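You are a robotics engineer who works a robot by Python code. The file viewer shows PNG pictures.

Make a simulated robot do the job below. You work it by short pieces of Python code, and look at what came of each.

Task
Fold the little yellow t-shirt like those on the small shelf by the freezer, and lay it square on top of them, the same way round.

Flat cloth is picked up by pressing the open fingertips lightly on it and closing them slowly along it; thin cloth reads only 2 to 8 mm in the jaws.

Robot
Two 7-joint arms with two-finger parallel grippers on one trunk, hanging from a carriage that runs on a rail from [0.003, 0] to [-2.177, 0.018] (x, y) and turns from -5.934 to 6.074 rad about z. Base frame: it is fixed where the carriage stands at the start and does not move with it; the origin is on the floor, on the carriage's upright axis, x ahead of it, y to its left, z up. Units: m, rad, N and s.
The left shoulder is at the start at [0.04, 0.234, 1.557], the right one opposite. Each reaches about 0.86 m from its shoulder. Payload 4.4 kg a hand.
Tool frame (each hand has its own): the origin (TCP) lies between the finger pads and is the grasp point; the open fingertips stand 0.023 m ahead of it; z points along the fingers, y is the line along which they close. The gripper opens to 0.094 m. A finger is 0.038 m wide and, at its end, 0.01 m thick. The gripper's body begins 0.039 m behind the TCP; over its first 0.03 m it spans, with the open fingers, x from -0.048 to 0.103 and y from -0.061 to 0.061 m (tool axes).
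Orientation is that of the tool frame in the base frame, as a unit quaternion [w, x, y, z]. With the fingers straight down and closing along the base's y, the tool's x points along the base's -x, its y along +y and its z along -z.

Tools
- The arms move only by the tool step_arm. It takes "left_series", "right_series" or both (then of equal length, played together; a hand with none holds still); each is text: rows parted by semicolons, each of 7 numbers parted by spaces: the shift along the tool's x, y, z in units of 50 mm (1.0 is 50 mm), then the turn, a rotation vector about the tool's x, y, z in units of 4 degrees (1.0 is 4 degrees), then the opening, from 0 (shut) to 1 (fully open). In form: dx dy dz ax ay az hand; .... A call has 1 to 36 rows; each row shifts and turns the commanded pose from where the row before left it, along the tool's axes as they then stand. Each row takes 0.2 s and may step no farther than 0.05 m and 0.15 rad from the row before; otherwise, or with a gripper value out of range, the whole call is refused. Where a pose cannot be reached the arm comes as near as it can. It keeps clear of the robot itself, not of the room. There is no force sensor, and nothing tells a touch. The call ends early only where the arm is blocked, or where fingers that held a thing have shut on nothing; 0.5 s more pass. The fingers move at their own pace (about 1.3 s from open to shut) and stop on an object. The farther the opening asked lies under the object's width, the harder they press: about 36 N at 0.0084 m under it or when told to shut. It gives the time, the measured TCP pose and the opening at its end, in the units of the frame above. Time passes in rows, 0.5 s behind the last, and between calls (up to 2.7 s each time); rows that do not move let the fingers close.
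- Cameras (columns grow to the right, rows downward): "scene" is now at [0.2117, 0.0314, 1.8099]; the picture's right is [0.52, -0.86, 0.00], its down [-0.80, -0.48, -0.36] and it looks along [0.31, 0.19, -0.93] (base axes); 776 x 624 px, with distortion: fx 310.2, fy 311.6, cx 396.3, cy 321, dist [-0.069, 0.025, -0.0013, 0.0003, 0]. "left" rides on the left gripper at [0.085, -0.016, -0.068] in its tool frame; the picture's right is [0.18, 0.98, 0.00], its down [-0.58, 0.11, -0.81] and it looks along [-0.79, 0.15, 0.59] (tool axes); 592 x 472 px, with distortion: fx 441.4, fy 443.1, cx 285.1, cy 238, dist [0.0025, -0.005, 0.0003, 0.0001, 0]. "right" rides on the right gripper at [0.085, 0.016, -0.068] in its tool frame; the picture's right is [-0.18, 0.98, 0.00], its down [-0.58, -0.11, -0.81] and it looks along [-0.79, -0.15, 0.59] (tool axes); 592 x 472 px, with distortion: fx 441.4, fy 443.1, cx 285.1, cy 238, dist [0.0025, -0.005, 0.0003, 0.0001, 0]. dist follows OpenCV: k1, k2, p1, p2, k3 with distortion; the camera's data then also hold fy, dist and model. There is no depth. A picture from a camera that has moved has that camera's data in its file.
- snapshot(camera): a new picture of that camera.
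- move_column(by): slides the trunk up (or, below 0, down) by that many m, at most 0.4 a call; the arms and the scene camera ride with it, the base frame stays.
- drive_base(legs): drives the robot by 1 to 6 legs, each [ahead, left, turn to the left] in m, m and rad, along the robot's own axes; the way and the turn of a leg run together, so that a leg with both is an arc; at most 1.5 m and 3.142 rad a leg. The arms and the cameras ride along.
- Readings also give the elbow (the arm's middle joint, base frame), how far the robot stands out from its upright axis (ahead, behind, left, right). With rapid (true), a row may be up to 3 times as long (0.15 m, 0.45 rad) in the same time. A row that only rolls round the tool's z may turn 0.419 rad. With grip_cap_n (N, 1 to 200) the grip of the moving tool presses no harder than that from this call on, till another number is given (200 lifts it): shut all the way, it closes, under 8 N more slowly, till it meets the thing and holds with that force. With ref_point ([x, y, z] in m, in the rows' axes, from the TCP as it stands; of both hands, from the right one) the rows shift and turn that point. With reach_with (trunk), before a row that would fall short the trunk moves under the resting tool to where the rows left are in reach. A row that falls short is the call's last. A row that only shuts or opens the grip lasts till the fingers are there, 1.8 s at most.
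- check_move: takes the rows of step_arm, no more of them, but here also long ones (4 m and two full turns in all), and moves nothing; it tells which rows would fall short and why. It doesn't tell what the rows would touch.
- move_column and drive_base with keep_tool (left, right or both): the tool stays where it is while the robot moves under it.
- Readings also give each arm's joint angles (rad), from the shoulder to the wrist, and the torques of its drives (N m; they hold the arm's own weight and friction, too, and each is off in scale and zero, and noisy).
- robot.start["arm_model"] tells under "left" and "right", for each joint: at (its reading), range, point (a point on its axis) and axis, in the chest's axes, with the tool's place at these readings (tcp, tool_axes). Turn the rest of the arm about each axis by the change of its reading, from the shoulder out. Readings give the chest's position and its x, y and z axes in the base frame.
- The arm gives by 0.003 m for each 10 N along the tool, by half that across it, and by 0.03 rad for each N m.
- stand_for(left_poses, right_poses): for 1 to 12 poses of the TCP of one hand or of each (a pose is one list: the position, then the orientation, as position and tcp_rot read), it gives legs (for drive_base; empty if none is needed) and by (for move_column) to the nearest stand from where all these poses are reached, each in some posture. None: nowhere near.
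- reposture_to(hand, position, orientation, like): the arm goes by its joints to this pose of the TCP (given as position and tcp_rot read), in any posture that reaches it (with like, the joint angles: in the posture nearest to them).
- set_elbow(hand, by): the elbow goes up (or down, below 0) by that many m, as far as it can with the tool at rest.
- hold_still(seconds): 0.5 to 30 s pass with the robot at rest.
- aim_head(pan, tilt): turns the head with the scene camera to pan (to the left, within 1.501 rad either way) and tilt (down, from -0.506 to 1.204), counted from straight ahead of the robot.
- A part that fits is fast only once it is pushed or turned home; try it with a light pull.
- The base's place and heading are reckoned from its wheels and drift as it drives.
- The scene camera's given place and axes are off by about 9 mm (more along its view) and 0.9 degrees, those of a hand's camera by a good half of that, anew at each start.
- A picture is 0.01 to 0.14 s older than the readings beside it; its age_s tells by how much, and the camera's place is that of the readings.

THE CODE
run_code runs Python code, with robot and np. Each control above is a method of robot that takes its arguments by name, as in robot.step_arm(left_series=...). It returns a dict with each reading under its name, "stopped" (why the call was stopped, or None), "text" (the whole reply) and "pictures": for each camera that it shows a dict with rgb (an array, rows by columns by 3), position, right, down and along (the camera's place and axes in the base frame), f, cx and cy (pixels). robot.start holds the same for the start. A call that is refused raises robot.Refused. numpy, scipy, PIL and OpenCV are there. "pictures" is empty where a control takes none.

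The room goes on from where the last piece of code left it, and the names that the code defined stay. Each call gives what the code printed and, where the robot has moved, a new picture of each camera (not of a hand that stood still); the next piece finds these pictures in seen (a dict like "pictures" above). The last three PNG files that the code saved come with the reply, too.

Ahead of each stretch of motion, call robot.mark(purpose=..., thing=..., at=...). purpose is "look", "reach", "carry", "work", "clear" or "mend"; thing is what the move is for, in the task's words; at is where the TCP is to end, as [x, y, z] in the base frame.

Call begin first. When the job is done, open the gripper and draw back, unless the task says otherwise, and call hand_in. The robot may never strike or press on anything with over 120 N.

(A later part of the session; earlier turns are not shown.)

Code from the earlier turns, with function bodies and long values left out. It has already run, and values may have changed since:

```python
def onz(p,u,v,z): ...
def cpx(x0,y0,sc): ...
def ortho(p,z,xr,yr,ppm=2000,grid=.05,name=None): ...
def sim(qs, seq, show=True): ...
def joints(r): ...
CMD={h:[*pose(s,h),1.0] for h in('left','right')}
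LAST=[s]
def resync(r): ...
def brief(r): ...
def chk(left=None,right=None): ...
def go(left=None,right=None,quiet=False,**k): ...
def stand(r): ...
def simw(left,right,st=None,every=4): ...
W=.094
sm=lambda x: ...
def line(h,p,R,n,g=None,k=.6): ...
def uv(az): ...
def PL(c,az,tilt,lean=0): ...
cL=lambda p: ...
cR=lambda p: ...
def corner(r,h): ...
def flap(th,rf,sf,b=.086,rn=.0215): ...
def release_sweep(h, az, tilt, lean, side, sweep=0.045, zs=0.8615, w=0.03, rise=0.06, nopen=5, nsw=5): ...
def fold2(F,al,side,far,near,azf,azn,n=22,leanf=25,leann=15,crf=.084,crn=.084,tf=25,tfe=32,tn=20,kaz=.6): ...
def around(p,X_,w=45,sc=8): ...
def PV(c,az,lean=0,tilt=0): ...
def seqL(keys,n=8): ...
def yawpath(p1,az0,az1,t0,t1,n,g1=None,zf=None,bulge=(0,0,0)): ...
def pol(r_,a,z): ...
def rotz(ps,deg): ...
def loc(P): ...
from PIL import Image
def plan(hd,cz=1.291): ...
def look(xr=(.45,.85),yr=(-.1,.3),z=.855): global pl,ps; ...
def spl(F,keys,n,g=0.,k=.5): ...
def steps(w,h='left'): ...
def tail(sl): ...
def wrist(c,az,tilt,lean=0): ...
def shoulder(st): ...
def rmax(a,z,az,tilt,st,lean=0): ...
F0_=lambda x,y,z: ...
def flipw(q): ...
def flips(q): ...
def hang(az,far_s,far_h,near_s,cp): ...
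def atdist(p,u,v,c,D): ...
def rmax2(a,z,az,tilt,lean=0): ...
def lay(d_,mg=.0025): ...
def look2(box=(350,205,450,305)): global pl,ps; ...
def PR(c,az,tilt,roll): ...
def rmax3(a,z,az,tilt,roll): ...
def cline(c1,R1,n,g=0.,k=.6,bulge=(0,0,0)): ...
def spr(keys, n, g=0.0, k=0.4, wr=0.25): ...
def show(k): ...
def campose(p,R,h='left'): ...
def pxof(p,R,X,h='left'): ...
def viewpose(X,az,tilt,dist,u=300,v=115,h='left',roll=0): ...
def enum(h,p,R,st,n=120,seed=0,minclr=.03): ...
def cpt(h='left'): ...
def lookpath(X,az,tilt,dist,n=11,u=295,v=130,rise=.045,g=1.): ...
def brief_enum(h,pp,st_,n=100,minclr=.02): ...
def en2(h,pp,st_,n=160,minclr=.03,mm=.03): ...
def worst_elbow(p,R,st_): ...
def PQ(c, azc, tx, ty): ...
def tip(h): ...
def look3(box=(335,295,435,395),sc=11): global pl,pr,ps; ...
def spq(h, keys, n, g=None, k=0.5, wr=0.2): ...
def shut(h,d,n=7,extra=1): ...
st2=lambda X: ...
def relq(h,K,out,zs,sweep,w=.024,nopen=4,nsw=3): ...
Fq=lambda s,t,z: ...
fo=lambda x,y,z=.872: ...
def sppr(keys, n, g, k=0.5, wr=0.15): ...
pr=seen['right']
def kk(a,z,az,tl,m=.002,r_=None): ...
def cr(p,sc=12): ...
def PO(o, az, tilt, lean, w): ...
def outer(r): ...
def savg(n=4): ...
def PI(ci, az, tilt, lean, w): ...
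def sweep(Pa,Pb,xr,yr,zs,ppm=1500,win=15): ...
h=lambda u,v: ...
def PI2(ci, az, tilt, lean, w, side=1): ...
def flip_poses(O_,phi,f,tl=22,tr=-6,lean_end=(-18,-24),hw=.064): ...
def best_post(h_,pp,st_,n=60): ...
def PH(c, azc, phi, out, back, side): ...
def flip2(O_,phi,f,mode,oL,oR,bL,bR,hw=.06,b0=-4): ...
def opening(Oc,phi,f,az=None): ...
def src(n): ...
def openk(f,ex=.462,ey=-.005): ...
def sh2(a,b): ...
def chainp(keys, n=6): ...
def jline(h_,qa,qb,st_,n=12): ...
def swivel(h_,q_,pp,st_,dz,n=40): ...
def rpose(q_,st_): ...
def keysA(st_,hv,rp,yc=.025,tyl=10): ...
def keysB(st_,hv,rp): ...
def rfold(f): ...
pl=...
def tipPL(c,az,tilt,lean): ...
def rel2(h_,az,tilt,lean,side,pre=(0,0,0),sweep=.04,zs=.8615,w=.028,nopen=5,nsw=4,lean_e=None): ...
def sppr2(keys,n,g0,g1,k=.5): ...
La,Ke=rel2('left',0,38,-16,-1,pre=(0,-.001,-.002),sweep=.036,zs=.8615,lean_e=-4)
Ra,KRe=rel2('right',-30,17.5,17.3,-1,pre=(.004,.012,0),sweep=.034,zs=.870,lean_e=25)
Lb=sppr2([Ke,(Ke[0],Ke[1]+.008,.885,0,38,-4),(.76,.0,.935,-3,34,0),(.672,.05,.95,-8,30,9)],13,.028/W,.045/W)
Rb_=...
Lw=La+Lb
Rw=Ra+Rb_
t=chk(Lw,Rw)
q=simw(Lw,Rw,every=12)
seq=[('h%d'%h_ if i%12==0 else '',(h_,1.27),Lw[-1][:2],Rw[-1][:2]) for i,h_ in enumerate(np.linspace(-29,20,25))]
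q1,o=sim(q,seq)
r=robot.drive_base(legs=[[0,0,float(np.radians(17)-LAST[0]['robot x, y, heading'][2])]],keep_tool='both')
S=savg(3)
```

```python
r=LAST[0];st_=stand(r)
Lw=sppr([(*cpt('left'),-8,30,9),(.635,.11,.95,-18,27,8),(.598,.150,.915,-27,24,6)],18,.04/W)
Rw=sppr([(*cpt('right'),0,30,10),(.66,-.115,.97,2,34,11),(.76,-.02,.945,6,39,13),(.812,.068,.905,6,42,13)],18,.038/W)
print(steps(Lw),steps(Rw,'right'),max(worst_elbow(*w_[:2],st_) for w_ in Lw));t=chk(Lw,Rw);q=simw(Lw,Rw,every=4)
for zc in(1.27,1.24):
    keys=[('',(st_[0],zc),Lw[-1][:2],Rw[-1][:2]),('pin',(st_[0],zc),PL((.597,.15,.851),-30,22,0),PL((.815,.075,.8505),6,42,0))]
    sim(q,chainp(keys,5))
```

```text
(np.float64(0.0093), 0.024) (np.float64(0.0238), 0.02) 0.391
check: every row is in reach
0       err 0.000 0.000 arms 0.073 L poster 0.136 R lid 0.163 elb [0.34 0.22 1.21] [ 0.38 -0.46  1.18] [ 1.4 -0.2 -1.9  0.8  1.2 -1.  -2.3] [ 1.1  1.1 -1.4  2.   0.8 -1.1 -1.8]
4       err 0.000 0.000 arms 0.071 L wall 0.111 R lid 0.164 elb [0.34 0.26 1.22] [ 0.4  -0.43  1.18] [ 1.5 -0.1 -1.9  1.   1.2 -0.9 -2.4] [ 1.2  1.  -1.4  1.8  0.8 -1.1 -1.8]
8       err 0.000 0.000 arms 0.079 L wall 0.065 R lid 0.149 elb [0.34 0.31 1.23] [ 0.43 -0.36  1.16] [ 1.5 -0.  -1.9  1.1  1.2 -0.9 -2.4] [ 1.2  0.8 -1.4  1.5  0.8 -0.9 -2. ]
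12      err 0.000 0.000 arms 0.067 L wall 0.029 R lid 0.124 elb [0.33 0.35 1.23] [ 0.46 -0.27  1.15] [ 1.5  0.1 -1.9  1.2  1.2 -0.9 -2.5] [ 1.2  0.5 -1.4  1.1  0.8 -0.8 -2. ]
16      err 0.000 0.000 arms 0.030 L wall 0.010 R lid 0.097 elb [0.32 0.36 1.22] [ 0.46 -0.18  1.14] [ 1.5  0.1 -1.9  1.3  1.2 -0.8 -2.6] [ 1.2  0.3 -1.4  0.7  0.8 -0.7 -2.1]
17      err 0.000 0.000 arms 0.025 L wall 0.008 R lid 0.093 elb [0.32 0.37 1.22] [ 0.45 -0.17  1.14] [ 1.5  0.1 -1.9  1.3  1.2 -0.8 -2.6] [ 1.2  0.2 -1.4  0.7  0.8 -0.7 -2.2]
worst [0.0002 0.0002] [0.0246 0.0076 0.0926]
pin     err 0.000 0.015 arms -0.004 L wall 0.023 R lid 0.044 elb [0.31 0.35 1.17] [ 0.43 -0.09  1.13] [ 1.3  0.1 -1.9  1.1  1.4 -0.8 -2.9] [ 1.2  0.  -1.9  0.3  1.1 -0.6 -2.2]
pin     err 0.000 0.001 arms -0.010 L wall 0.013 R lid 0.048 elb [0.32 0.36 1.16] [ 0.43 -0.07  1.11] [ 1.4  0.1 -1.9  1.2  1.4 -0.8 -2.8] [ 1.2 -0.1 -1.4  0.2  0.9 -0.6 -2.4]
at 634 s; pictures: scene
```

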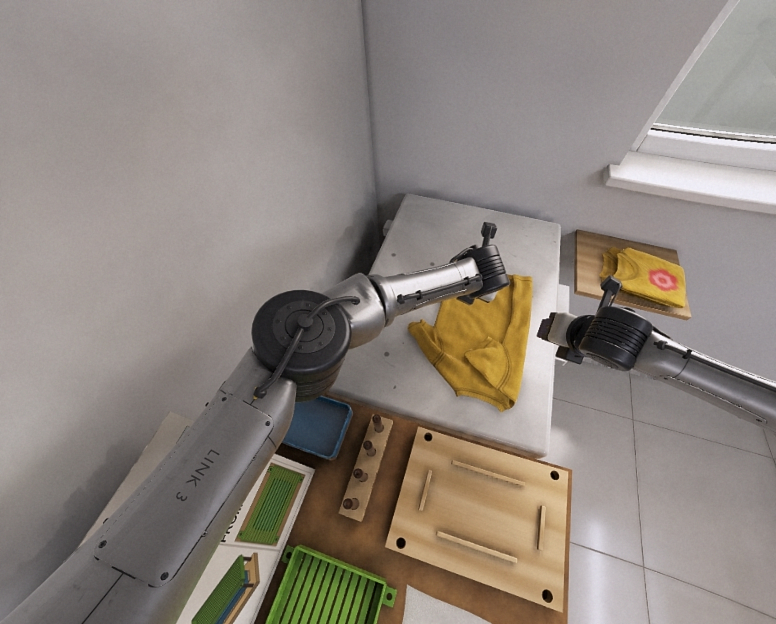

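```python
YC=-.05
def lfold(f,LgL=.208,teL=-.016,LgR=.128,teR=.043,xL=.558,xR=.815):
    th=np.pi*f
    b=(LgL+teL)/2-.006*np.sin(th);rad=LgL-b
    cL_=np.array([xL+.008*f,YC+(b+rad*np.cos(th)),.860+.012*f+.90*rad*np.sin(th)])
    PLp=PL(cL_,-22+50*(1-np.cos(th))/2,10+9*f+4*np.sin(th),18-6*np.sin(th)-40*f)
    b=(LgR+teR)/2-.004*np.sin(th);rad=LgR-b
    cR_=np.array([xR,YC+(b+rad*np.cos(th)),.856+.009*f+.9*rad*np.sin(th)])
    return PLp,PL(cR_,14-12*f,42-4*f,2+14*f**.6)
q0=joints(LAST[0]);cl=tuple(CMD['left'][:2]);cr=tuple(CMD['right'][:2])
for s1 in((21,1.27),(24,1.27),(24,1.31),(27,1.30)):
    Rh=PL((.72,-.09,.96),6,36,12);Lh=PL((.598,.150,.91),-24,12,8)
    Lm=PL((.63,.09,.95),-15,22,6)
    keys=[('',st_,cl,cr),('',st_,Lm,Rh),('',s1,Lm,Rh),('hov',s1,Lh,Rh),('pinL',s1,PL((.597,.15,.851),-26,10,2),Rh),('out',s1,lfold(0)[0],PL((.79,.02,.92),12,42,8)),('pinR',s1,lfold(0)[0],PL((.815,.07,.8505),14,42,2))]
    seq=chainp(keys,6)+[('f%.2f'%f if i%6==5 else '',s1,*lfold(f)) for i,f in enumerate(np.linspace(0,1,13)[1:])]
    seq+=[('sw',s1,PL((.585,-.11,.872),28,22,-27),PL((.815,-.055,.862),2,38,4))]
    print(s1);q,o=sim(q0,seq);print(o[:,:2].max(0),o[:,2:].min(0))
```

```text
(21, 1.27)
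hov     err 0.000 0.000 arms 0.139 L wall 0.059 R lid 0.152 elb [0.31 0.32 1.2 ] [ 0.43 -0.39  1.18] [ 1.4 -0.1 -1.9  1.   1.4 -1.1 -2.8] [ 1.2  0.9 -1.4  1.6  0.9 -0.9 -2. ]
pinL    err 0.000 0.000 arms 0.161 L lid 0.056 R lid 0.152 elb [0.31 0.29 1.16] [ 0.43 -0.39  1.18] [ 1.3 -0.1 -1.9  0.8  1.5 -1.  -3. ] [ 1.2  0.9 -1.4  1.6  0.9 -0.9 -2. ]
out     err 0.000 0.000 arms 0.085 L lid 0.052 R lid 0.112 elb [0.31 0.31 1.19] [ 0.47 -0.26  1.15] [ 1.4 -0.1 -2.1  1.1  1.2 -1.1 -2.5] [ 1.2  0.6 -1.4  1.1  0.8 -0.8 -2.1]
pinR    err 0.000 0.000 arms 0.019 L lid 0.052 R lid 0.047 elb [0.31 0.31 1.19] [ 0.46 -0.13  1.12] [ 1.4 -0.1 -2.1  1.1  1.2 -1.1 -2.5] [ 1.1  0.2 -1.5  0.5  0.8 -0.6 -2.3]
f0.50   err 0.000 0.000 arms 0.042 L wall 0.066 R lid 0.093 elb [0.32 0.31 1.23] [ 0.47 -0.21  1.14] [ 1.5 -0.1 -1.8  1.3  1.3 -1.1 -2. ] [ 1.2  0.5 -1.4  0.9  0.9 -0.7 -2.2]
f1.00   err 0.000 0.000 arms 0.048 L lid 0.060 R lid 0.052 elb [0.31 0.22 1.15] [ 0.46 -0.23  1.12] [ 1.2 -0.3 -1.9  1.   1.  -0.9 -1.4] [ 1.1  0.5 -1.4  0.8  0.9 -0.6 -2.1]
sw      err 0.005 0.000 arms 0.039 L lid 0.055 R lid 0.059 elb [0.28 0.18 1.1 ] [ 0.47 -0.25  1.13] [ 1.  -0.4 -1.6  0.9  0.7 -0.9 -1.5] [ 1.1  0.5 -1.4  0.9  0.8 -0.8 -2.1]
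[0.0052 0.0002] [0.019  0.0325 0.0466]
(24, 1.27)
hov     err 0.000 0.000 arms 0.139 L poster 0.072 R lid 0.152 elb [0.3 0.3 1.2] [ 0.44 -0.39  1.18] [ 1.4 -0.1 -1.9  0.9  1.4 -1.1 -2.8] [ 1.1  1.  -1.4  1.6  0.8 -0.9 -1.9]
pinL    err 0.008 0.000 arms 0.160 L lid 0.058 R lid 0.152 elb [0.3  0.28 1.17] [ 0.44 -0.39  1.18] [ 1.3 -0.2 -2.   0.8  1.6 -1.  -3. ] [ 1.1  1.  -1.4  1.6  0.8 -0.9 -1.9]
out     err 0.000 0.000 arms 0.085 L lid 0.052 R lid 0.112 elb [0.31 0.3  1.21] [ 0.48 -0.26  1.15] [ 1.4 -0.2 -2.2  1.1  1.3 -1.  -2.5] [ 1.2  0.7 -1.4  1.2  0.7 -0.8 -2. ]
pinR    err 0.000 0.000 arms 0.020 L lid 0.052 R lid 0.047 elb [0.31 0.3  1.21] [ 0.47 -0.15  1.12] [ 1.4 -0.2 -2.2  1.1  1.3 -1.  -2.5] [ 1.1  0.3 -1.5  0.7  0.8 -0.6 -2.2]
f0.50   err 0.000 0.000 arms 0.043 L wall 0.081 R lid 0.093 elb [0.31 0.29 1.25] [ 0.48 -0.23  1.14] [ 1.6 -0.2 -1.9  1.2  1.4 -1.  -2. ] [ 1.2  0.5 -1.4  1.   0.8 -0.7 -2.1]
f1.00   err 0.000 0.000 arms 0.051 L lid 0.060 R lid 0.052 elb [0.3  0.21 1.16] [ 0.47 -0.24  1.12] [ 1.3 -0.4 -1.9  0.9  1.1 -0.8 -1.4] [ 1.1  0.6 -1.4  0.9  0.9 -0.6 -2.1]
sw      err 0.037 0.000 arms 0.058 L lid 0.049 R lid 0.059 elb [0.26 0.19 1.08] [ 0.47 -0.26  1.13] [ 1.  -0.4 -1.4  0.9  0.6 -1.  -1.6] [ 1.1  0.6 -1.4  1.   0.8 -0.8 -2.1]
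[0.0365 0.0002] [0.0196 0.049  0.0466]
(24, 1.31)
hov     err 0.000 0.000 arms 0.139 L wall 0.088 R lid 0.152 elb [0.3  0.29 1.21] [ 0.44 -0.38  1.2 ] [ 1.3 -0.2 -1.9  0.8  1.4 -1.  -2.9] [ 1.1  1.  -1.4  1.6  0.8 -0.8 -1.9]
pinL    err 0.017 0.000 arms 0.159 L lid 0.060 R lid 0.152 elb [0.29 0.27 1.19] [ 0.44 -0.38  1.2 ] [ 1.3 -0.2 -2.   0.7  1.6 -0.9 -3. ] [ 1.1  1.  -1.4  1.6  0.8 -0.8 -1.9]
out     err 0.000 0.000 arms 0.085 L lid 0.052 R lid 0.112 elb [0.3  0.28 1.22] [ 0.48 -0.25  1.17] [ 1.4 -0.2 -2.2  1.   1.3 -0.9 -2.5] [ 1.1  0.6 -1.4  1.1  0.7 -0.7 -2. ]
pinR    err 0.000 0.000 arms 0.019 L lid 0.052 R lid 0.047 elb [0.3  0.28 1.22] [ 0.46 -0.11  1.14] [ 1.4 -0.2 -2.2  1.   1.3 -0.9 -2.5] [ 1.1  0.2 -1.5  0.4  0.9 -0.5 -2.3]
f0.50   err 0.000 0.000 arms 0.043 L wall 0.093 R lid 0.093 elb [0.31 0.28 1.28] [ 0.48 -0.21  1.16] [ 1.5 -0.2 -2.   1.1  1.5 -0.9 -2. ] [ 1.1  0.5 -1.4  0.8  0.8 -0.6 -2.1]
f1.00   err 0.001 0.000 arms 0.052 L lid 0.061 R lid 0.052 elb [0.26 0.19 1.12] [ 0.47 -0.22  1.14] [ 1.  -0.4 -1.6  0.8  0.7 -0.9 -1.6] [ 1.   0.5 -1.4  0.8  0.9 -0.5 -2.1]
sw      err 0.040 0.000 arms 0.069 L lid 0.046 R lid 0.059 elb [0.25 0.18 1.11] [ 0.47 -0.24  1.15] [ 0.9 -0.4 -1.5  0.8  0.6 -0.9 -1.6] [ 1.1  0.6 -1.4  0.8  0.8 -0.7 -2.1]
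[0.0403 0.0002] [0.019  0.0463 0.0467]
(27, 1.3)
hov     err 0.000 0.000 arms 0.139 L poster 0.090 R lid 0.152 elb [0.29 0.27 1.2 ] [ 0.45 -0.39  1.21] [ 1.3 -0.2 -1.9  0.8  1.4 -1.  -2.9] [ 1.1  1.1 -1.4  1.6  0.8 -0.8 -1.9]
pinL    err 0.028 0.000 arms 0.168 L lid 0.061 R lid 0.152 elb [0.29 0.27 1.19] [ 0.45 -0.39  1.21] [ 1.3 -0.3 -2.2  0.7  1.7 -0.9 -3. ] [ 1.1  1.1 -1.4  1.6  0.8 -0.8 -1.9]
out     err 0.000 0.000 arms 0.085 L lid 0.052 R lid 0.112 elb [0.29 0.27 1.21] [ 0.49 -0.26  1.17] [ 1.4 -0.3 -2.2  0.9  1.4 -0.9 -2.6] [ 1.1  0.7 -1.4  1.2  0.7 -0.7 -2. ]
pinR    err 0.000 0.000 arms 0.020 L lid 0.052 R lid 0.047 elb [0.29 0.27 1.21] [ 0.48 -0.15  1.14] [ 1.4 -0.3 -2.2  0.9  1.4 -0.9 -2.6] [ 1.1  0.4 -1.5  0.7  0.7 -0.6 -2.2]
f0.50   err 0.000 0.000 arms 0.044 L wall 0.101 R lid 0.093 elb [0.3  0.27 1.27] [ 0.49 -0.22  1.16] [ 1.5 -0.3 -2.   1.1  1.5 -0.9 -2.1] [ 1.1  0.6 -1.4  1.   0.8 -0.7 -2.1]
f1.00   err 0.023 0.000 arms 0.070 L lid 0.057 R lid 0.052 elb [0.25 0.2  1.1 ] [ 0.48 -0.24  1.14] [ 0.9 -0.4 -1.4  0.9  0.6 -1.  -1.7] [ 1.   0.6 -1.4  0.9  0.8 -0.6 -2. ]
sw      err 0.068 0.000 arms 0.077 L lid 0.044 R lid 0.059 elb [0.24 0.2  1.09] [ 0.48 -0.25  1.15] [ 0.9 -0.4 -1.4  0.8  0.5 -0.9 -1.6] [ 1.   0.7 -1.4  1.   0.7 -0.7 -2. ]
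[0.0677 0.0002] [0.02   0.0438 0.0467]
at 634 s; pictures: none, as the robot has not moved
```

```python
r=robot.drive_base(legs=[[0,0,float(np.radians(21)-LAST[0]['robot x, y, heading'][2])]]);LAST[0]=r;resync(r);brief(r)
Lw=line('left',*PL((.596,.150,.905),-20,16,7),13,g=.036/W)
Rw=line('right',*PL((.775,.0,.93),12,42,9),13,g=.038/W)
print(steps(Lw),steps(Rw,'right'),max(worst_elbow(*w_[:2],stand(r)) for w_ in Lw));t=chk(Lw,Rw);q=simw(Lw,Rw,every=4)
if 'every row' in t:
    r=go(Lw,Rw);look3((390,265,560,420),6)
```

```text
t 634.6 stopped None base [0.0002, -0.004, 0.369] chest [-0.0001, -0.0007, 1.2704]
left [0.6706 0.09   0.9784] dev mm [0. 0. 0.] deg 0.00 w 0.0445 elb [0.324, 0.243, 1.211] 
   q [1.433, -0.26, -1.908, 0.768, 1.197, -0.951, -2.365] tau [32.05, -1.3, 7.69, -2.24, -0.35, 0.2, 0.01]
right [ 0.6034 -0.1037  0.9938] dev mm [0. 0. 0.] deg 0.00 w 0.0403 elb [0.407, -0.433, 1.185] 
   q [1.11, 1.084, -1.41, 2.004, 0.791, -1.133, -1.731] tau [16.61, 7.1, 7.04, 2.31, -0.94, 0.25, 0.16]
(np.float64(0.01), 0.035) (np.float64(0.0207), 0.024) 0.344
check: every row is in reach
0       err 0.000 0.000 arms 0.072 L poster 0.118 R lid 0.160 elb [0.32 0.25 1.21] [ 0.41 -0.43  1.18] [ 1.4 -0.3 -1.9  0.8  1.2 -1.  -2.4] [ 1.1  1.1 -1.4  2.   0.8 -1.1 -1.7]
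4       err 0.000 0.000 arms 0.058 L poster 0.098 R lid 0.148 elb [0.32 0.28 1.21] [ 0.43 -0.39  1.17] [ 1.4 -0.2 -1.9  0.9  1.2 -1.  -2.4] [ 1.1  0.9 -1.4  1.8  0.8 -1.  -1.8]
8       err 0.000 0.000 arms 0.073 L wall 0.068 R lid 0.131 elb [0.32 0.31 1.21] [ 0.46 -0.33  1.16] [ 1.4 -0.1 -1.9  1.   1.3 -1.  -2.6] [ 1.2  0.8 -1.4  1.5  0.7 -0.9 -1.9]
12      err 0.000 0.000 arms 0.072 L wall 0.051 R lid 0.121 elb [0.31 0.32 1.2 ] [ 0.47 -0.29  1.15] [ 1.4 -0.  -1.9  1.   1.3 -1.  -2.6] [ 1.2  0.7 -1.4  1.3  0.7 -0.8 -2. ]
worst [0.0002 0.0002] [0.0575 0.0514 0.1211]
t 637.8 stopped None base [0.0002, -0.004, 0.369] chest [-0.0001, -0.0, 1.2704]
left [0.6051 0.144  0.9312] dev mm [ 0.4  0.7 -0.5] deg 0.33 w 0.0375 elb [0.31, 0.324, 1.198] 
   q [1.403, -0.037, -1.892, 1.049, 1.318, -1.016, -2.646] tau [32.68, -1.49, 9.96, -0.55, -0.14, 0.18, 0.02]
right [ 0.7743 -0.004   0.9595] dev mm [-0.4  0.8  0.1] deg 0.25 w 0.0372 elb [0.467, -0.289, 1.149] 
   q [1.161, 0.654, -1.412, 1.251, 0.744, -0.805, -2.054] tau [23.61, 5.34, 6.38, 1.83, -0.96, 0.25, 0.26]
at 638 s; pictures: scene, right, left, l.png, r.png, c.png
```

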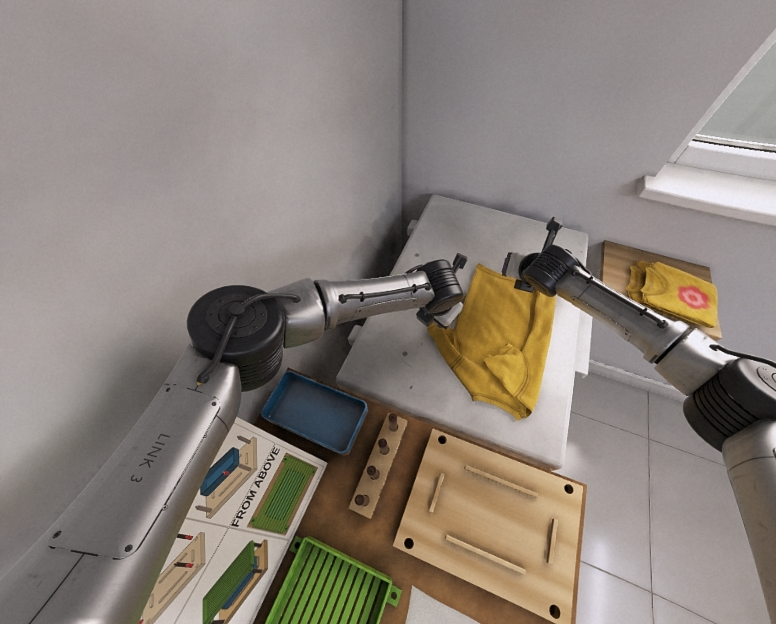

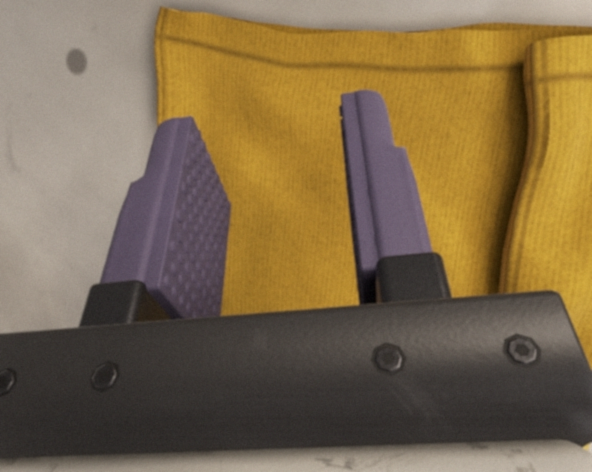

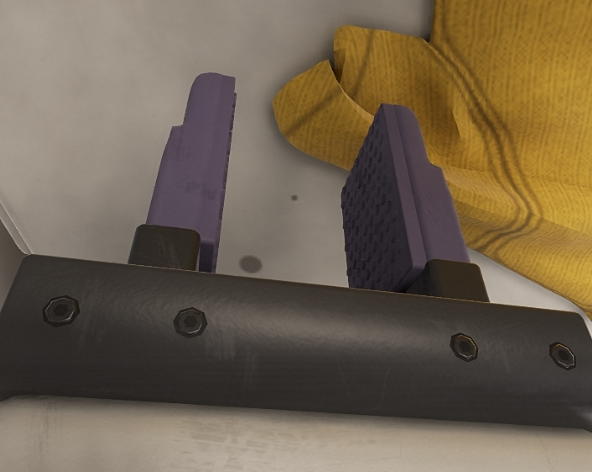

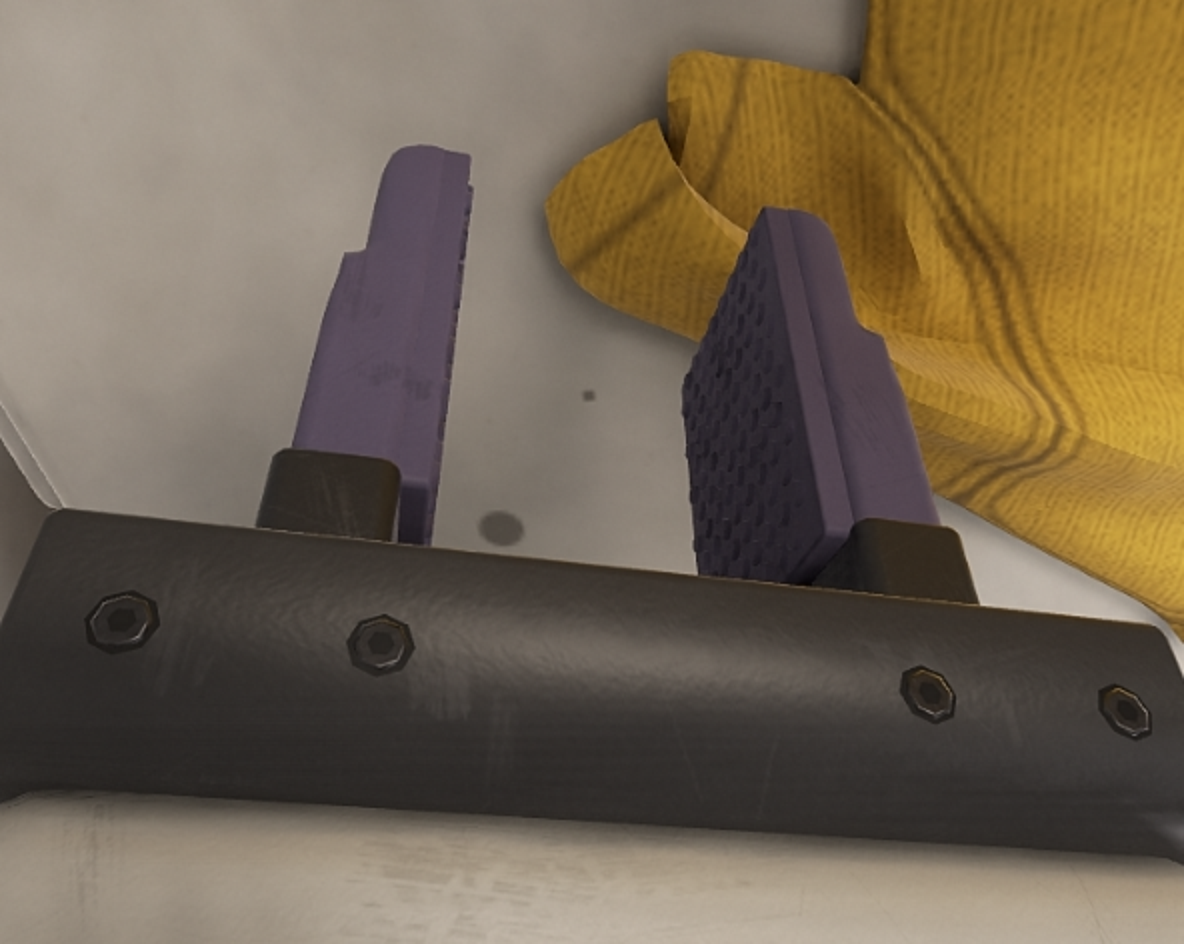

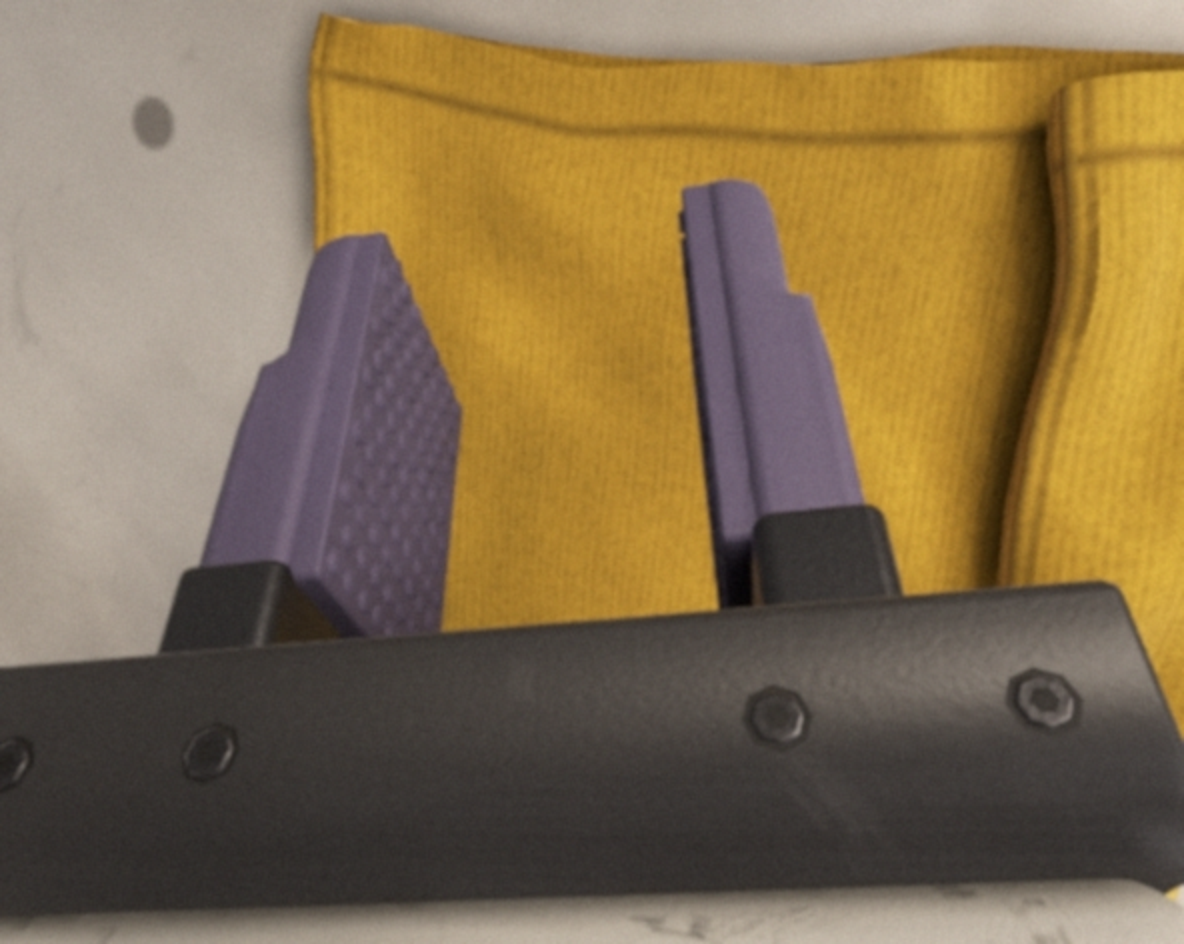

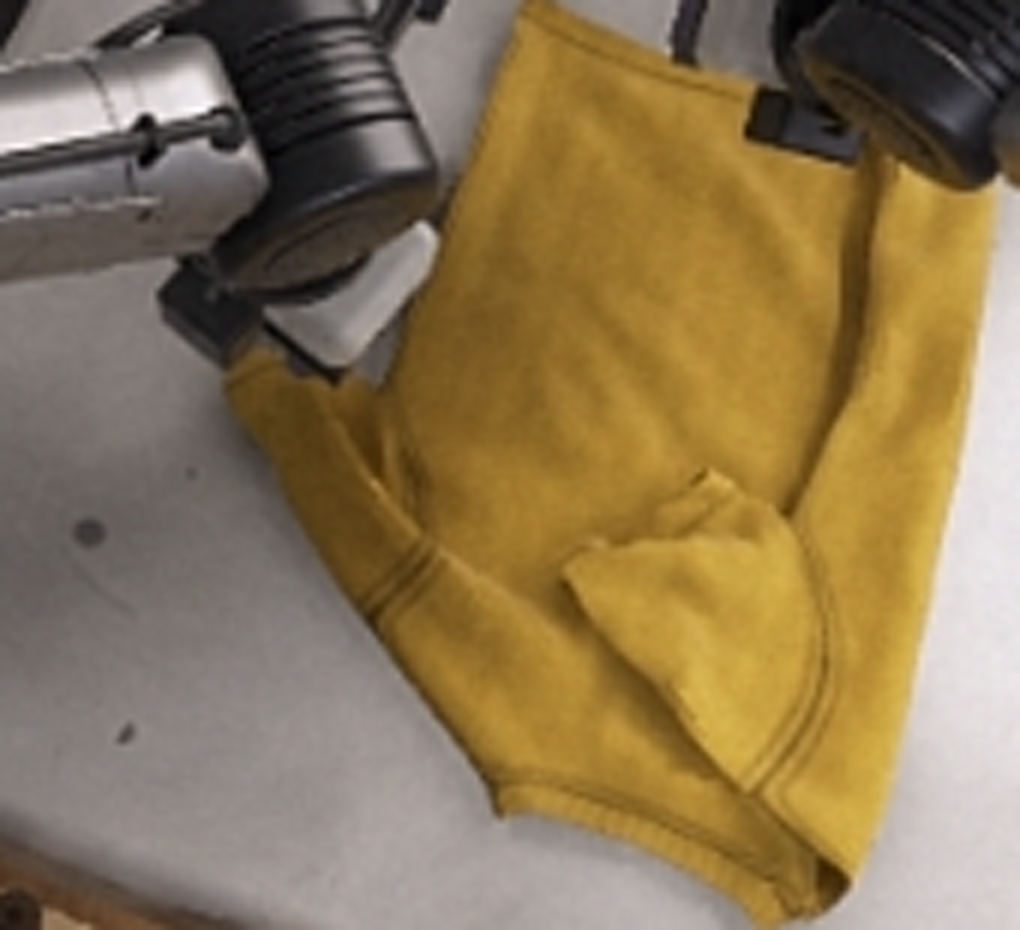

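```python
L_=cL(pl);R_=cR(pr);S=savg(4);fS=cpx(390,265,6)
print('spots',onz(L_,*h(501,527),.849),onz(S,*fS(89,533),.849),onz(L_,*h(588,396),.849),onz(S,*fS(190,472),.849),onz(R_,*h(153,122),.849))
for u in((548,205),(657,120),(575,280),(680,55),(850,78)): print(u,[onz(L_,*h(*u),z).round(3).tolist() for z in(.852,.858,.864,.87)])
print([onz(S,*fS(224,378),z).round(3).tolist() for z in(.852,.858,.864,.87)])
for u in((322,16),(310,80),(316,240),(1060,88)): print(u,[onz(R_,*h(*u),z).round(4).tolist() for z in(.852,.856)])
ortho(L_,.86,(.54,.66),(.07,.19),7000,grid=.01,name='o.png')
```

```text
spots [0.5217 0.1854 0.849 ] [0.5198 0.1864 0.849 ] [0.5595 0.1562 0.849 ] [0.5595 0.1576 0.849 ] [0.8237 0.1483 0.849 ]
(548, 205) [[0.607, 0.157, 0.852], [0.609, 0.156, 0.858], [0.611, 0.155, 0.864], [0.613, 0.154, 0.87]]
(657, 120) [[0.62, 0.134, 0.852], [0.622, 0.133, 0.858], [0.623, 0.133, 0.864], [0.625, 0.133, 0.87]]
(575, 280) [[0.59, 0.154, 0.852], [0.593, 0.153, 0.858], [0.595, 0.152, 0.864], [0.598, 0.152, 0.87]]
(680, 55) [[0.631, 0.128, 0.852], [0.632, 0.128, 0.858], [0.633, 0.128, 0.864], [0.635, 0.128, 0.87]]
(850, 78) [[0.623, 0.098, 0.852], [0.624, 0.099, 0.858], [0.626, 0.1, 0.864], [0.627, 0.101, 0.87]]
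[[0.604, 0.158, 0.852], [0.601, 0.157, 0.858], [0.597, 0.157, 0.864], [0.594, 0.156, 0.87]]
(322, 16) [[0.8495, 0.0942, 0.852], [0.8486, 0.0918, 0.856]]
(310, 80) [[0.8347, 0.0977, 0.852], [0.8341, 0.0952, 0.856]]
(316, 240) [[0.7956, 0.0963, 0.852], [0.7957, 0.0939, 0.856]]
(1060, 88) [[0.8365, -0.0756, 0.852], [0.8358, -0.0748, 0.856]]
at 638 s; pictures: o.png
```

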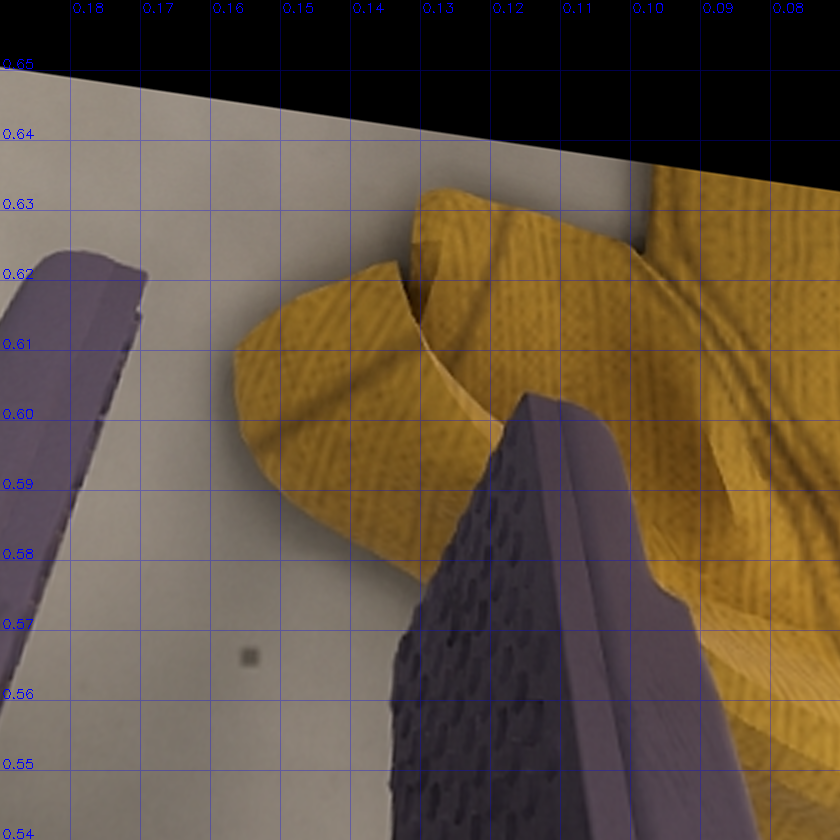

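```python
azc=-20;nin=uv(azc-90)
ci=np.array([.584,.1345,.8507])
w=line('left',*PI2(ci+[0,0,.018],azc,26,0,.034,1),5,g=.034/W)+[(*PI2(ci+[0,0,dz],azc,26,0,.034,1),.034/W) for dz in(.009,.003,0)]
print(steps(w),max(worst_elbow(*w_[:2],stand(r)) for w_ in w));t=chk(w);q=simw(w,None,every=3)
```

```text
(np.float64(0.0094), 0.057) 0.376
check: every row is in reach
0       err 0.000 0.000 arms 0.074 L wall 0.045 R lid 0.122 elb [0.31 0.33 1.2 ] [ 0.47 -0.29  1.15] [ 1.4 -0.  -1.9  1.1  1.3 -1.  -2.6] [ 1.2  0.7 -1.4  1.3  0.7 -0.8 -2.1]
3       err 0.000 0.000 arms 0.095 L wall 0.021 R lid 0.122 elb [0.3  0.35 1.17] [ 0.47 -0.29  1.15] [ 1.3  0.1 -1.9  1.1  1.2 -0.8 -2.6] [ 1.2  0.7 -1.4  1.3  0.7 -0.8 -2.1]
6       err 0.000 0.000 arms 0.100 L poster 0.014 R lid 0.122 elb [0.29 0.35 1.16] [ 0.47 -0.29  1.15] [ 1.3  0.1 -1.9  1.1  1.2 -0.8 -2.6] [ 1.2  0.7 -1.4  1.3  0.7 -0.8 -2.1]
7       err 0.000 0.000 arms 0.101 L poster 0.014 R lid 0.122 elb [0.29 0.35 1.16] [ 0.47 -0.29  1.15] [ 1.3  0.  -1.9  1.1  1.2 -0.8 -2.6] [ 1.2  0.7 -1.4  1.3  0.7 -0.8 -2.1]
worst [0.0001 0.    ] [0.0743 0.0141 0.1216]
at 638 s; pictures: scene
```

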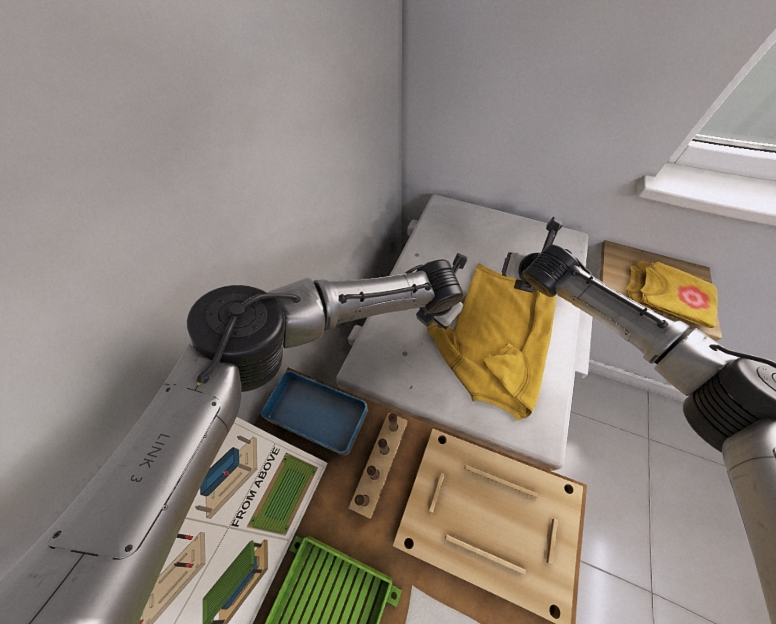

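```python
azc=-16;nin=uv(azc-90);ci=np.array([.583,.1345,.8507]);TL=21
w=line('left',*PI2(ci+[0,0,.018],azc,TL,2,.034,1),5,g=.034/W)+[(*PI2(ci+[0,0,dz],azc,TL,2*dz/.018,.034,1),.034/W) for dz in(.009,.003,0)]
qq=joints(LAST[0]);qq['left']=swivel('left',qq['left'],tuple(CMD['left'][:2]),stand(LAST[0]),.03);print(qq['left'].round(2))
q,o=sim(qq,[(str(i),stand(LAST[0]),w_[:2],None) for i,w_ in enumerate(w)][::7]);print(o[:,2:].min(0))
if o[:,3].min()>.035:
    robot.mark(purpose='reach',thing='left cuff of the yellow t-shirt',at=[float(x) for x in w[-1][0]])
    r=robot.set_elbow(hand='left',by=.03);LAST[0]=r
    t=chk(w)
    if 'every row' in t:
        r=go(w)
        s=robot.snapshot(camera='left'); Image.fromarray(s['pictures']['left']['rgb']).resize((1184,944)).save('l0.png')
```

```text
[ 1.51 -0.08 -2.1   1.05  1.51 -0.89 -2.63]
0       err 0.000 0.000 arms 0.073 L wall 0.061 R lid 0.122 elb [0.32 0.31 1.23] [ 0.47 -0.29  1.15] [ 1.5 -0.1 -2.1  1.1  1.5 -0.9 -2.6] [ 1.2  0.7 -1.4  1.3  0.7 -0.8 -2.1]
7       err 0.000 0.000 arms 0.099 L wall 0.048 R lid 0.122 elb [0.31 0.33 1.19] [ 0.47 -0.29  1.15] [ 1.4 -0.  -2.1  1.   1.5 -0.7 -2.5] [ 1.2  0.7 -1.4  1.3  0.7 -0.8 -2.1]
[0.0734 0.0482 0.1216]
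check: every row is in reach
t 640.8 stopped None base [0.0002, -0.004, 0.369] chest [0.0002, 0.0001, 1.2705]
left [0.5975 0.1494 0.8812] dev mm [0.7 1.2 2.2] deg 0.23 w 0.0344 elb [0.307, 0.33, 1.189] 
   q [1.391, -0.024, -2.063, 1.042, 1.435, -0.742, -2.555] tau [29.47, -0.79, 7.63, -0.64, -0.08, 0.26, -0.04]
right [ 0.7752 -0.0038  0.9598] dev mm [0.5 1.  0.4] deg 0.25 w 0.0372 elb [0.467, -0.289, 1.149] 
   q [1.161, 0.654, -1.412, 1.25, 0.745, -0.805, -2.056] tau [23.75, 4.82, 6.7, 1.27, -0.9, 0.37, 0.17]
at 641 s; pictures: scene, left, l0.png
```

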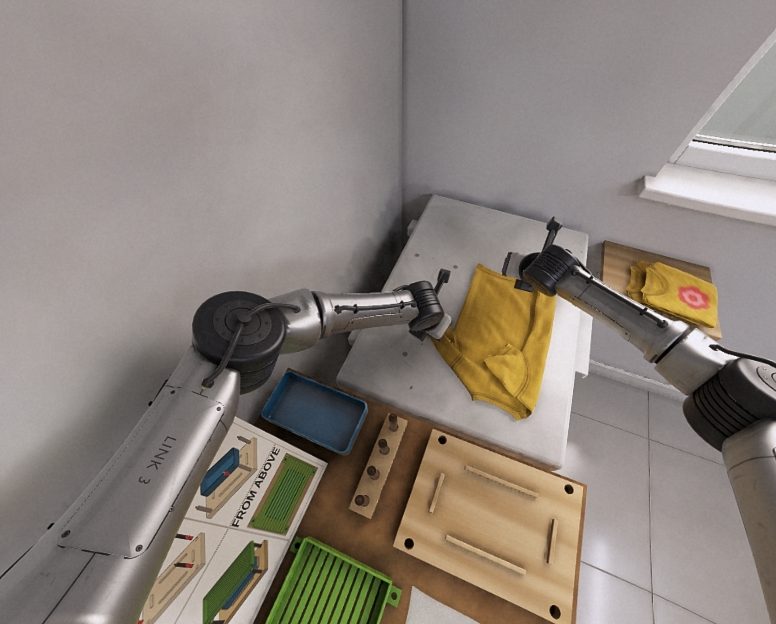

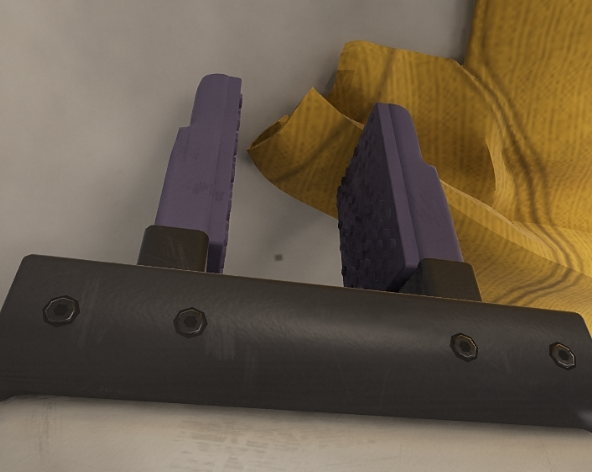

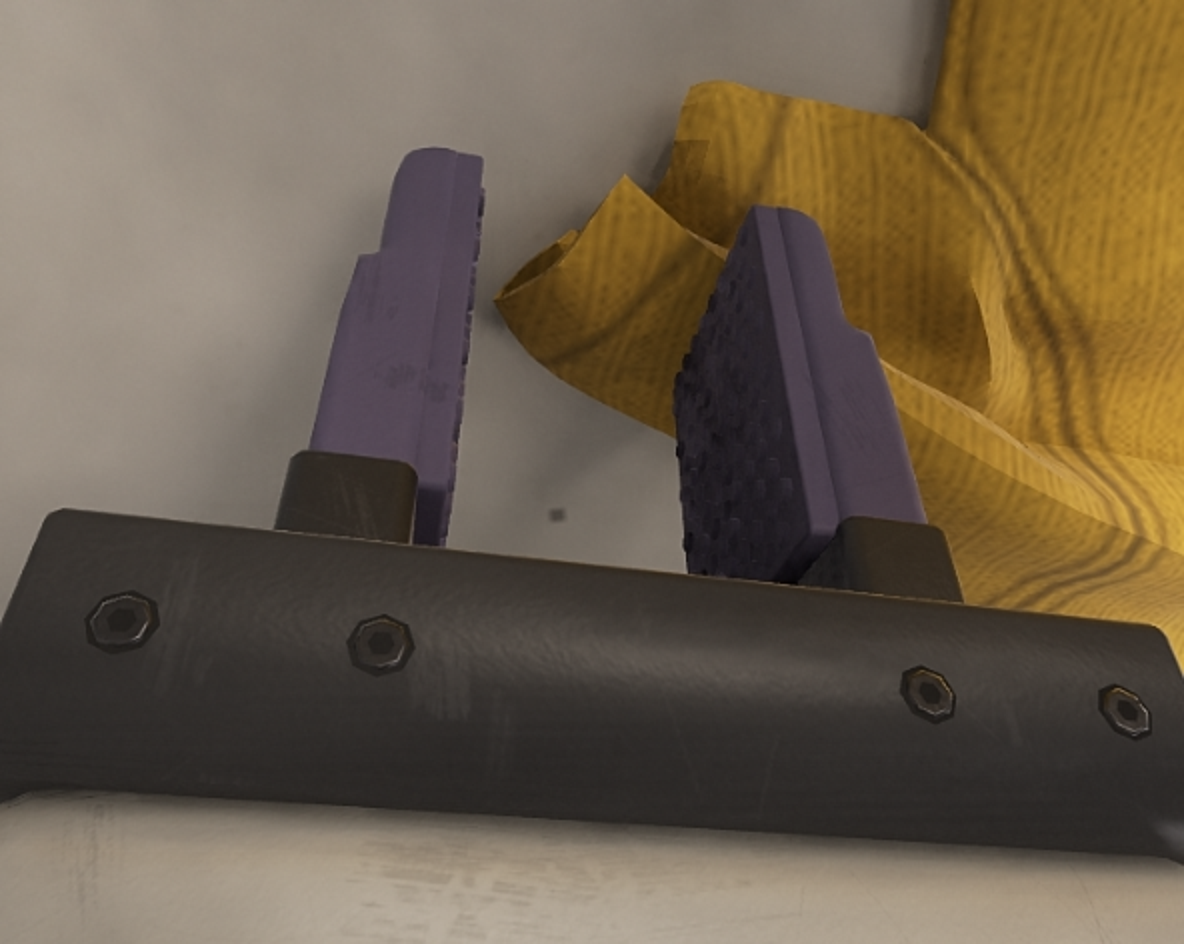

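```python
ci2=ci+[0,0,.0008]
w=[(*PI2(ci2,azc,TL-6*f,-3*f,.034,1),.034/W) for f in(.5,1)];n=7
for i in range(1,n+3):
    wc=.034*max(0,1-i/n);wa=.034-(.034-.005)*np.clip((i-1)/(n-1),0,1)
    w.append((*PI2(ci2,azc,15,-3,wa,1),wc/W))
t=chk(w)
if 'every row' in t:
    r=go(w)
    s=robot.snapshot(camera='left'); Image.fromarray(s['pictures']['left']['rgb']).resize((1184,944)).save('l0.png')
    c0=CMD['left'][0]+CMD['left'][1]@np.array([-.019*np.sin(np.radians(15))/.3,0,.023]);print(c0)
    Lw=sppr([(*c0,azc,15,-3),(.572,.142,.870,-12,13,6),(.552,.152,.872,-8,11,14),(.540,.158,.864,-6,10,18)],11,0.)
    Rw=line('right',*PL((.812,.078,.895),14,42,6),11,g=.038/W)
    t=chk(Lw,Rw);q=simw(Lw,Rw,every=5)
    if 'every row' in t and r['left_gripper_width']>.002:
        robot.mark(purpose='work',thing='left sleeve of the yellow t-shirt (pull it straight)',at=[float(x) for x in Lw[-1][0]])
        r=go(Lw,Rw);look3((390,265,560,420),6);S=savg(3);ortho(S,.856,(.39,.87),(-.27,.25),2200,grid=.02,name='c.png')
```

```text
check: every row is in reach
t 644.2 stopped None base [0.0002, -0.004, 0.369] chest [0.0003, 0.0002, 1.2707]
left [0.5948 0.1371 0.88  ] dev mm [1.2 1.6 2.2] deg 0.15 w 0.0031 elb [0.309, 0.313, 1.182] 
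   q [1.367, -0.068, -2.026, 0.946, 1.593, -0.834, -2.704] tau [28.49, -1.44, 7.49, -0.41, 0.05, 0.19, -0.04]
right [ 0.7753 -0.0038  0.9599] dev mm [0.6 1.  0.5] deg 0.28 w 0.0372 elb [0.467, -0.289, 1.149] 
   q [1.161, 0.654, -1.412, 1.25, 0.745, -0.805, -2.056] tau [24.28, 4.93, 6.67, 1.55, -0.85, 0.33, 0.2]
[0.5837 0.1369 0.8514]
check: every row is in reach
0       err 0.000 0.000 arms 0.084 L lid 0.061 R lid 0.119 elb [0.31 0.31 1.19] [ 0.47 -0.28  1.15] [ 1.4 -0.1 -2.   1.   1.6 -0.8 -2.7] [ 1.2  0.6 -1.4  1.2  0.7 -0.8 -2.1]
5       err 0.000 0.000 arms 0.066 L lid 0.071 R lid 0.103 elb [0.32 0.3  1.22] [ 0.47 -0.23  1.14] [ 1.5 -0.1 -2.2  1.1  1.5 -1.  -2.4] [ 1.2  0.5 -1.4  1.   0.8 -0.7 -2.1]
10      err 0.000 0.000 arms 0.054 L lid 0.056 R lid 0.088 elb [0.32 0.29 1.23] [ 0.47 -0.17  1.14] [ 1.5 -0.1 -2.2  1.2  1.4 -1.1 -2.2] [ 1.2  0.3 -1.4  0.8  0.8 -0.7 -2.3]
worst [0.0001 0.0001] [0.053  0.0558 0.0883]
t 646.9 stopped None base [0.0002, -0.004, 0.369] chest [-0.0, 0.0001, 1.2701]
left [0.5463 0.1514 0.8874] dev mm [0.3 1.7 0. ] deg 0.03 w 0.0031 elb [0.319, 0.3, 1.215] 
   q [1.471, -0.117, -2.18, 1.166, 1.342, -1.117, -2.182] tau [30.06, -0.97, 8.35, -2.1, -0.18, -0.27, -0.02]
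right [0.8115 0.0759 0.9247] dev mm [-0.   1.2  0.1] deg 0.16 w 0.0372 elb [0.471, -0.167, 1.136] 
   q [1.182, 0.328, -1.433, 0.754, 0.831, -0.677, -2.262] tau [26.89, 3.2, 4.24, 1.88, -0.86, 0.36, 0.19]
at 647 s; pictures: scene, right, left, l.png, r.png, c.png
```

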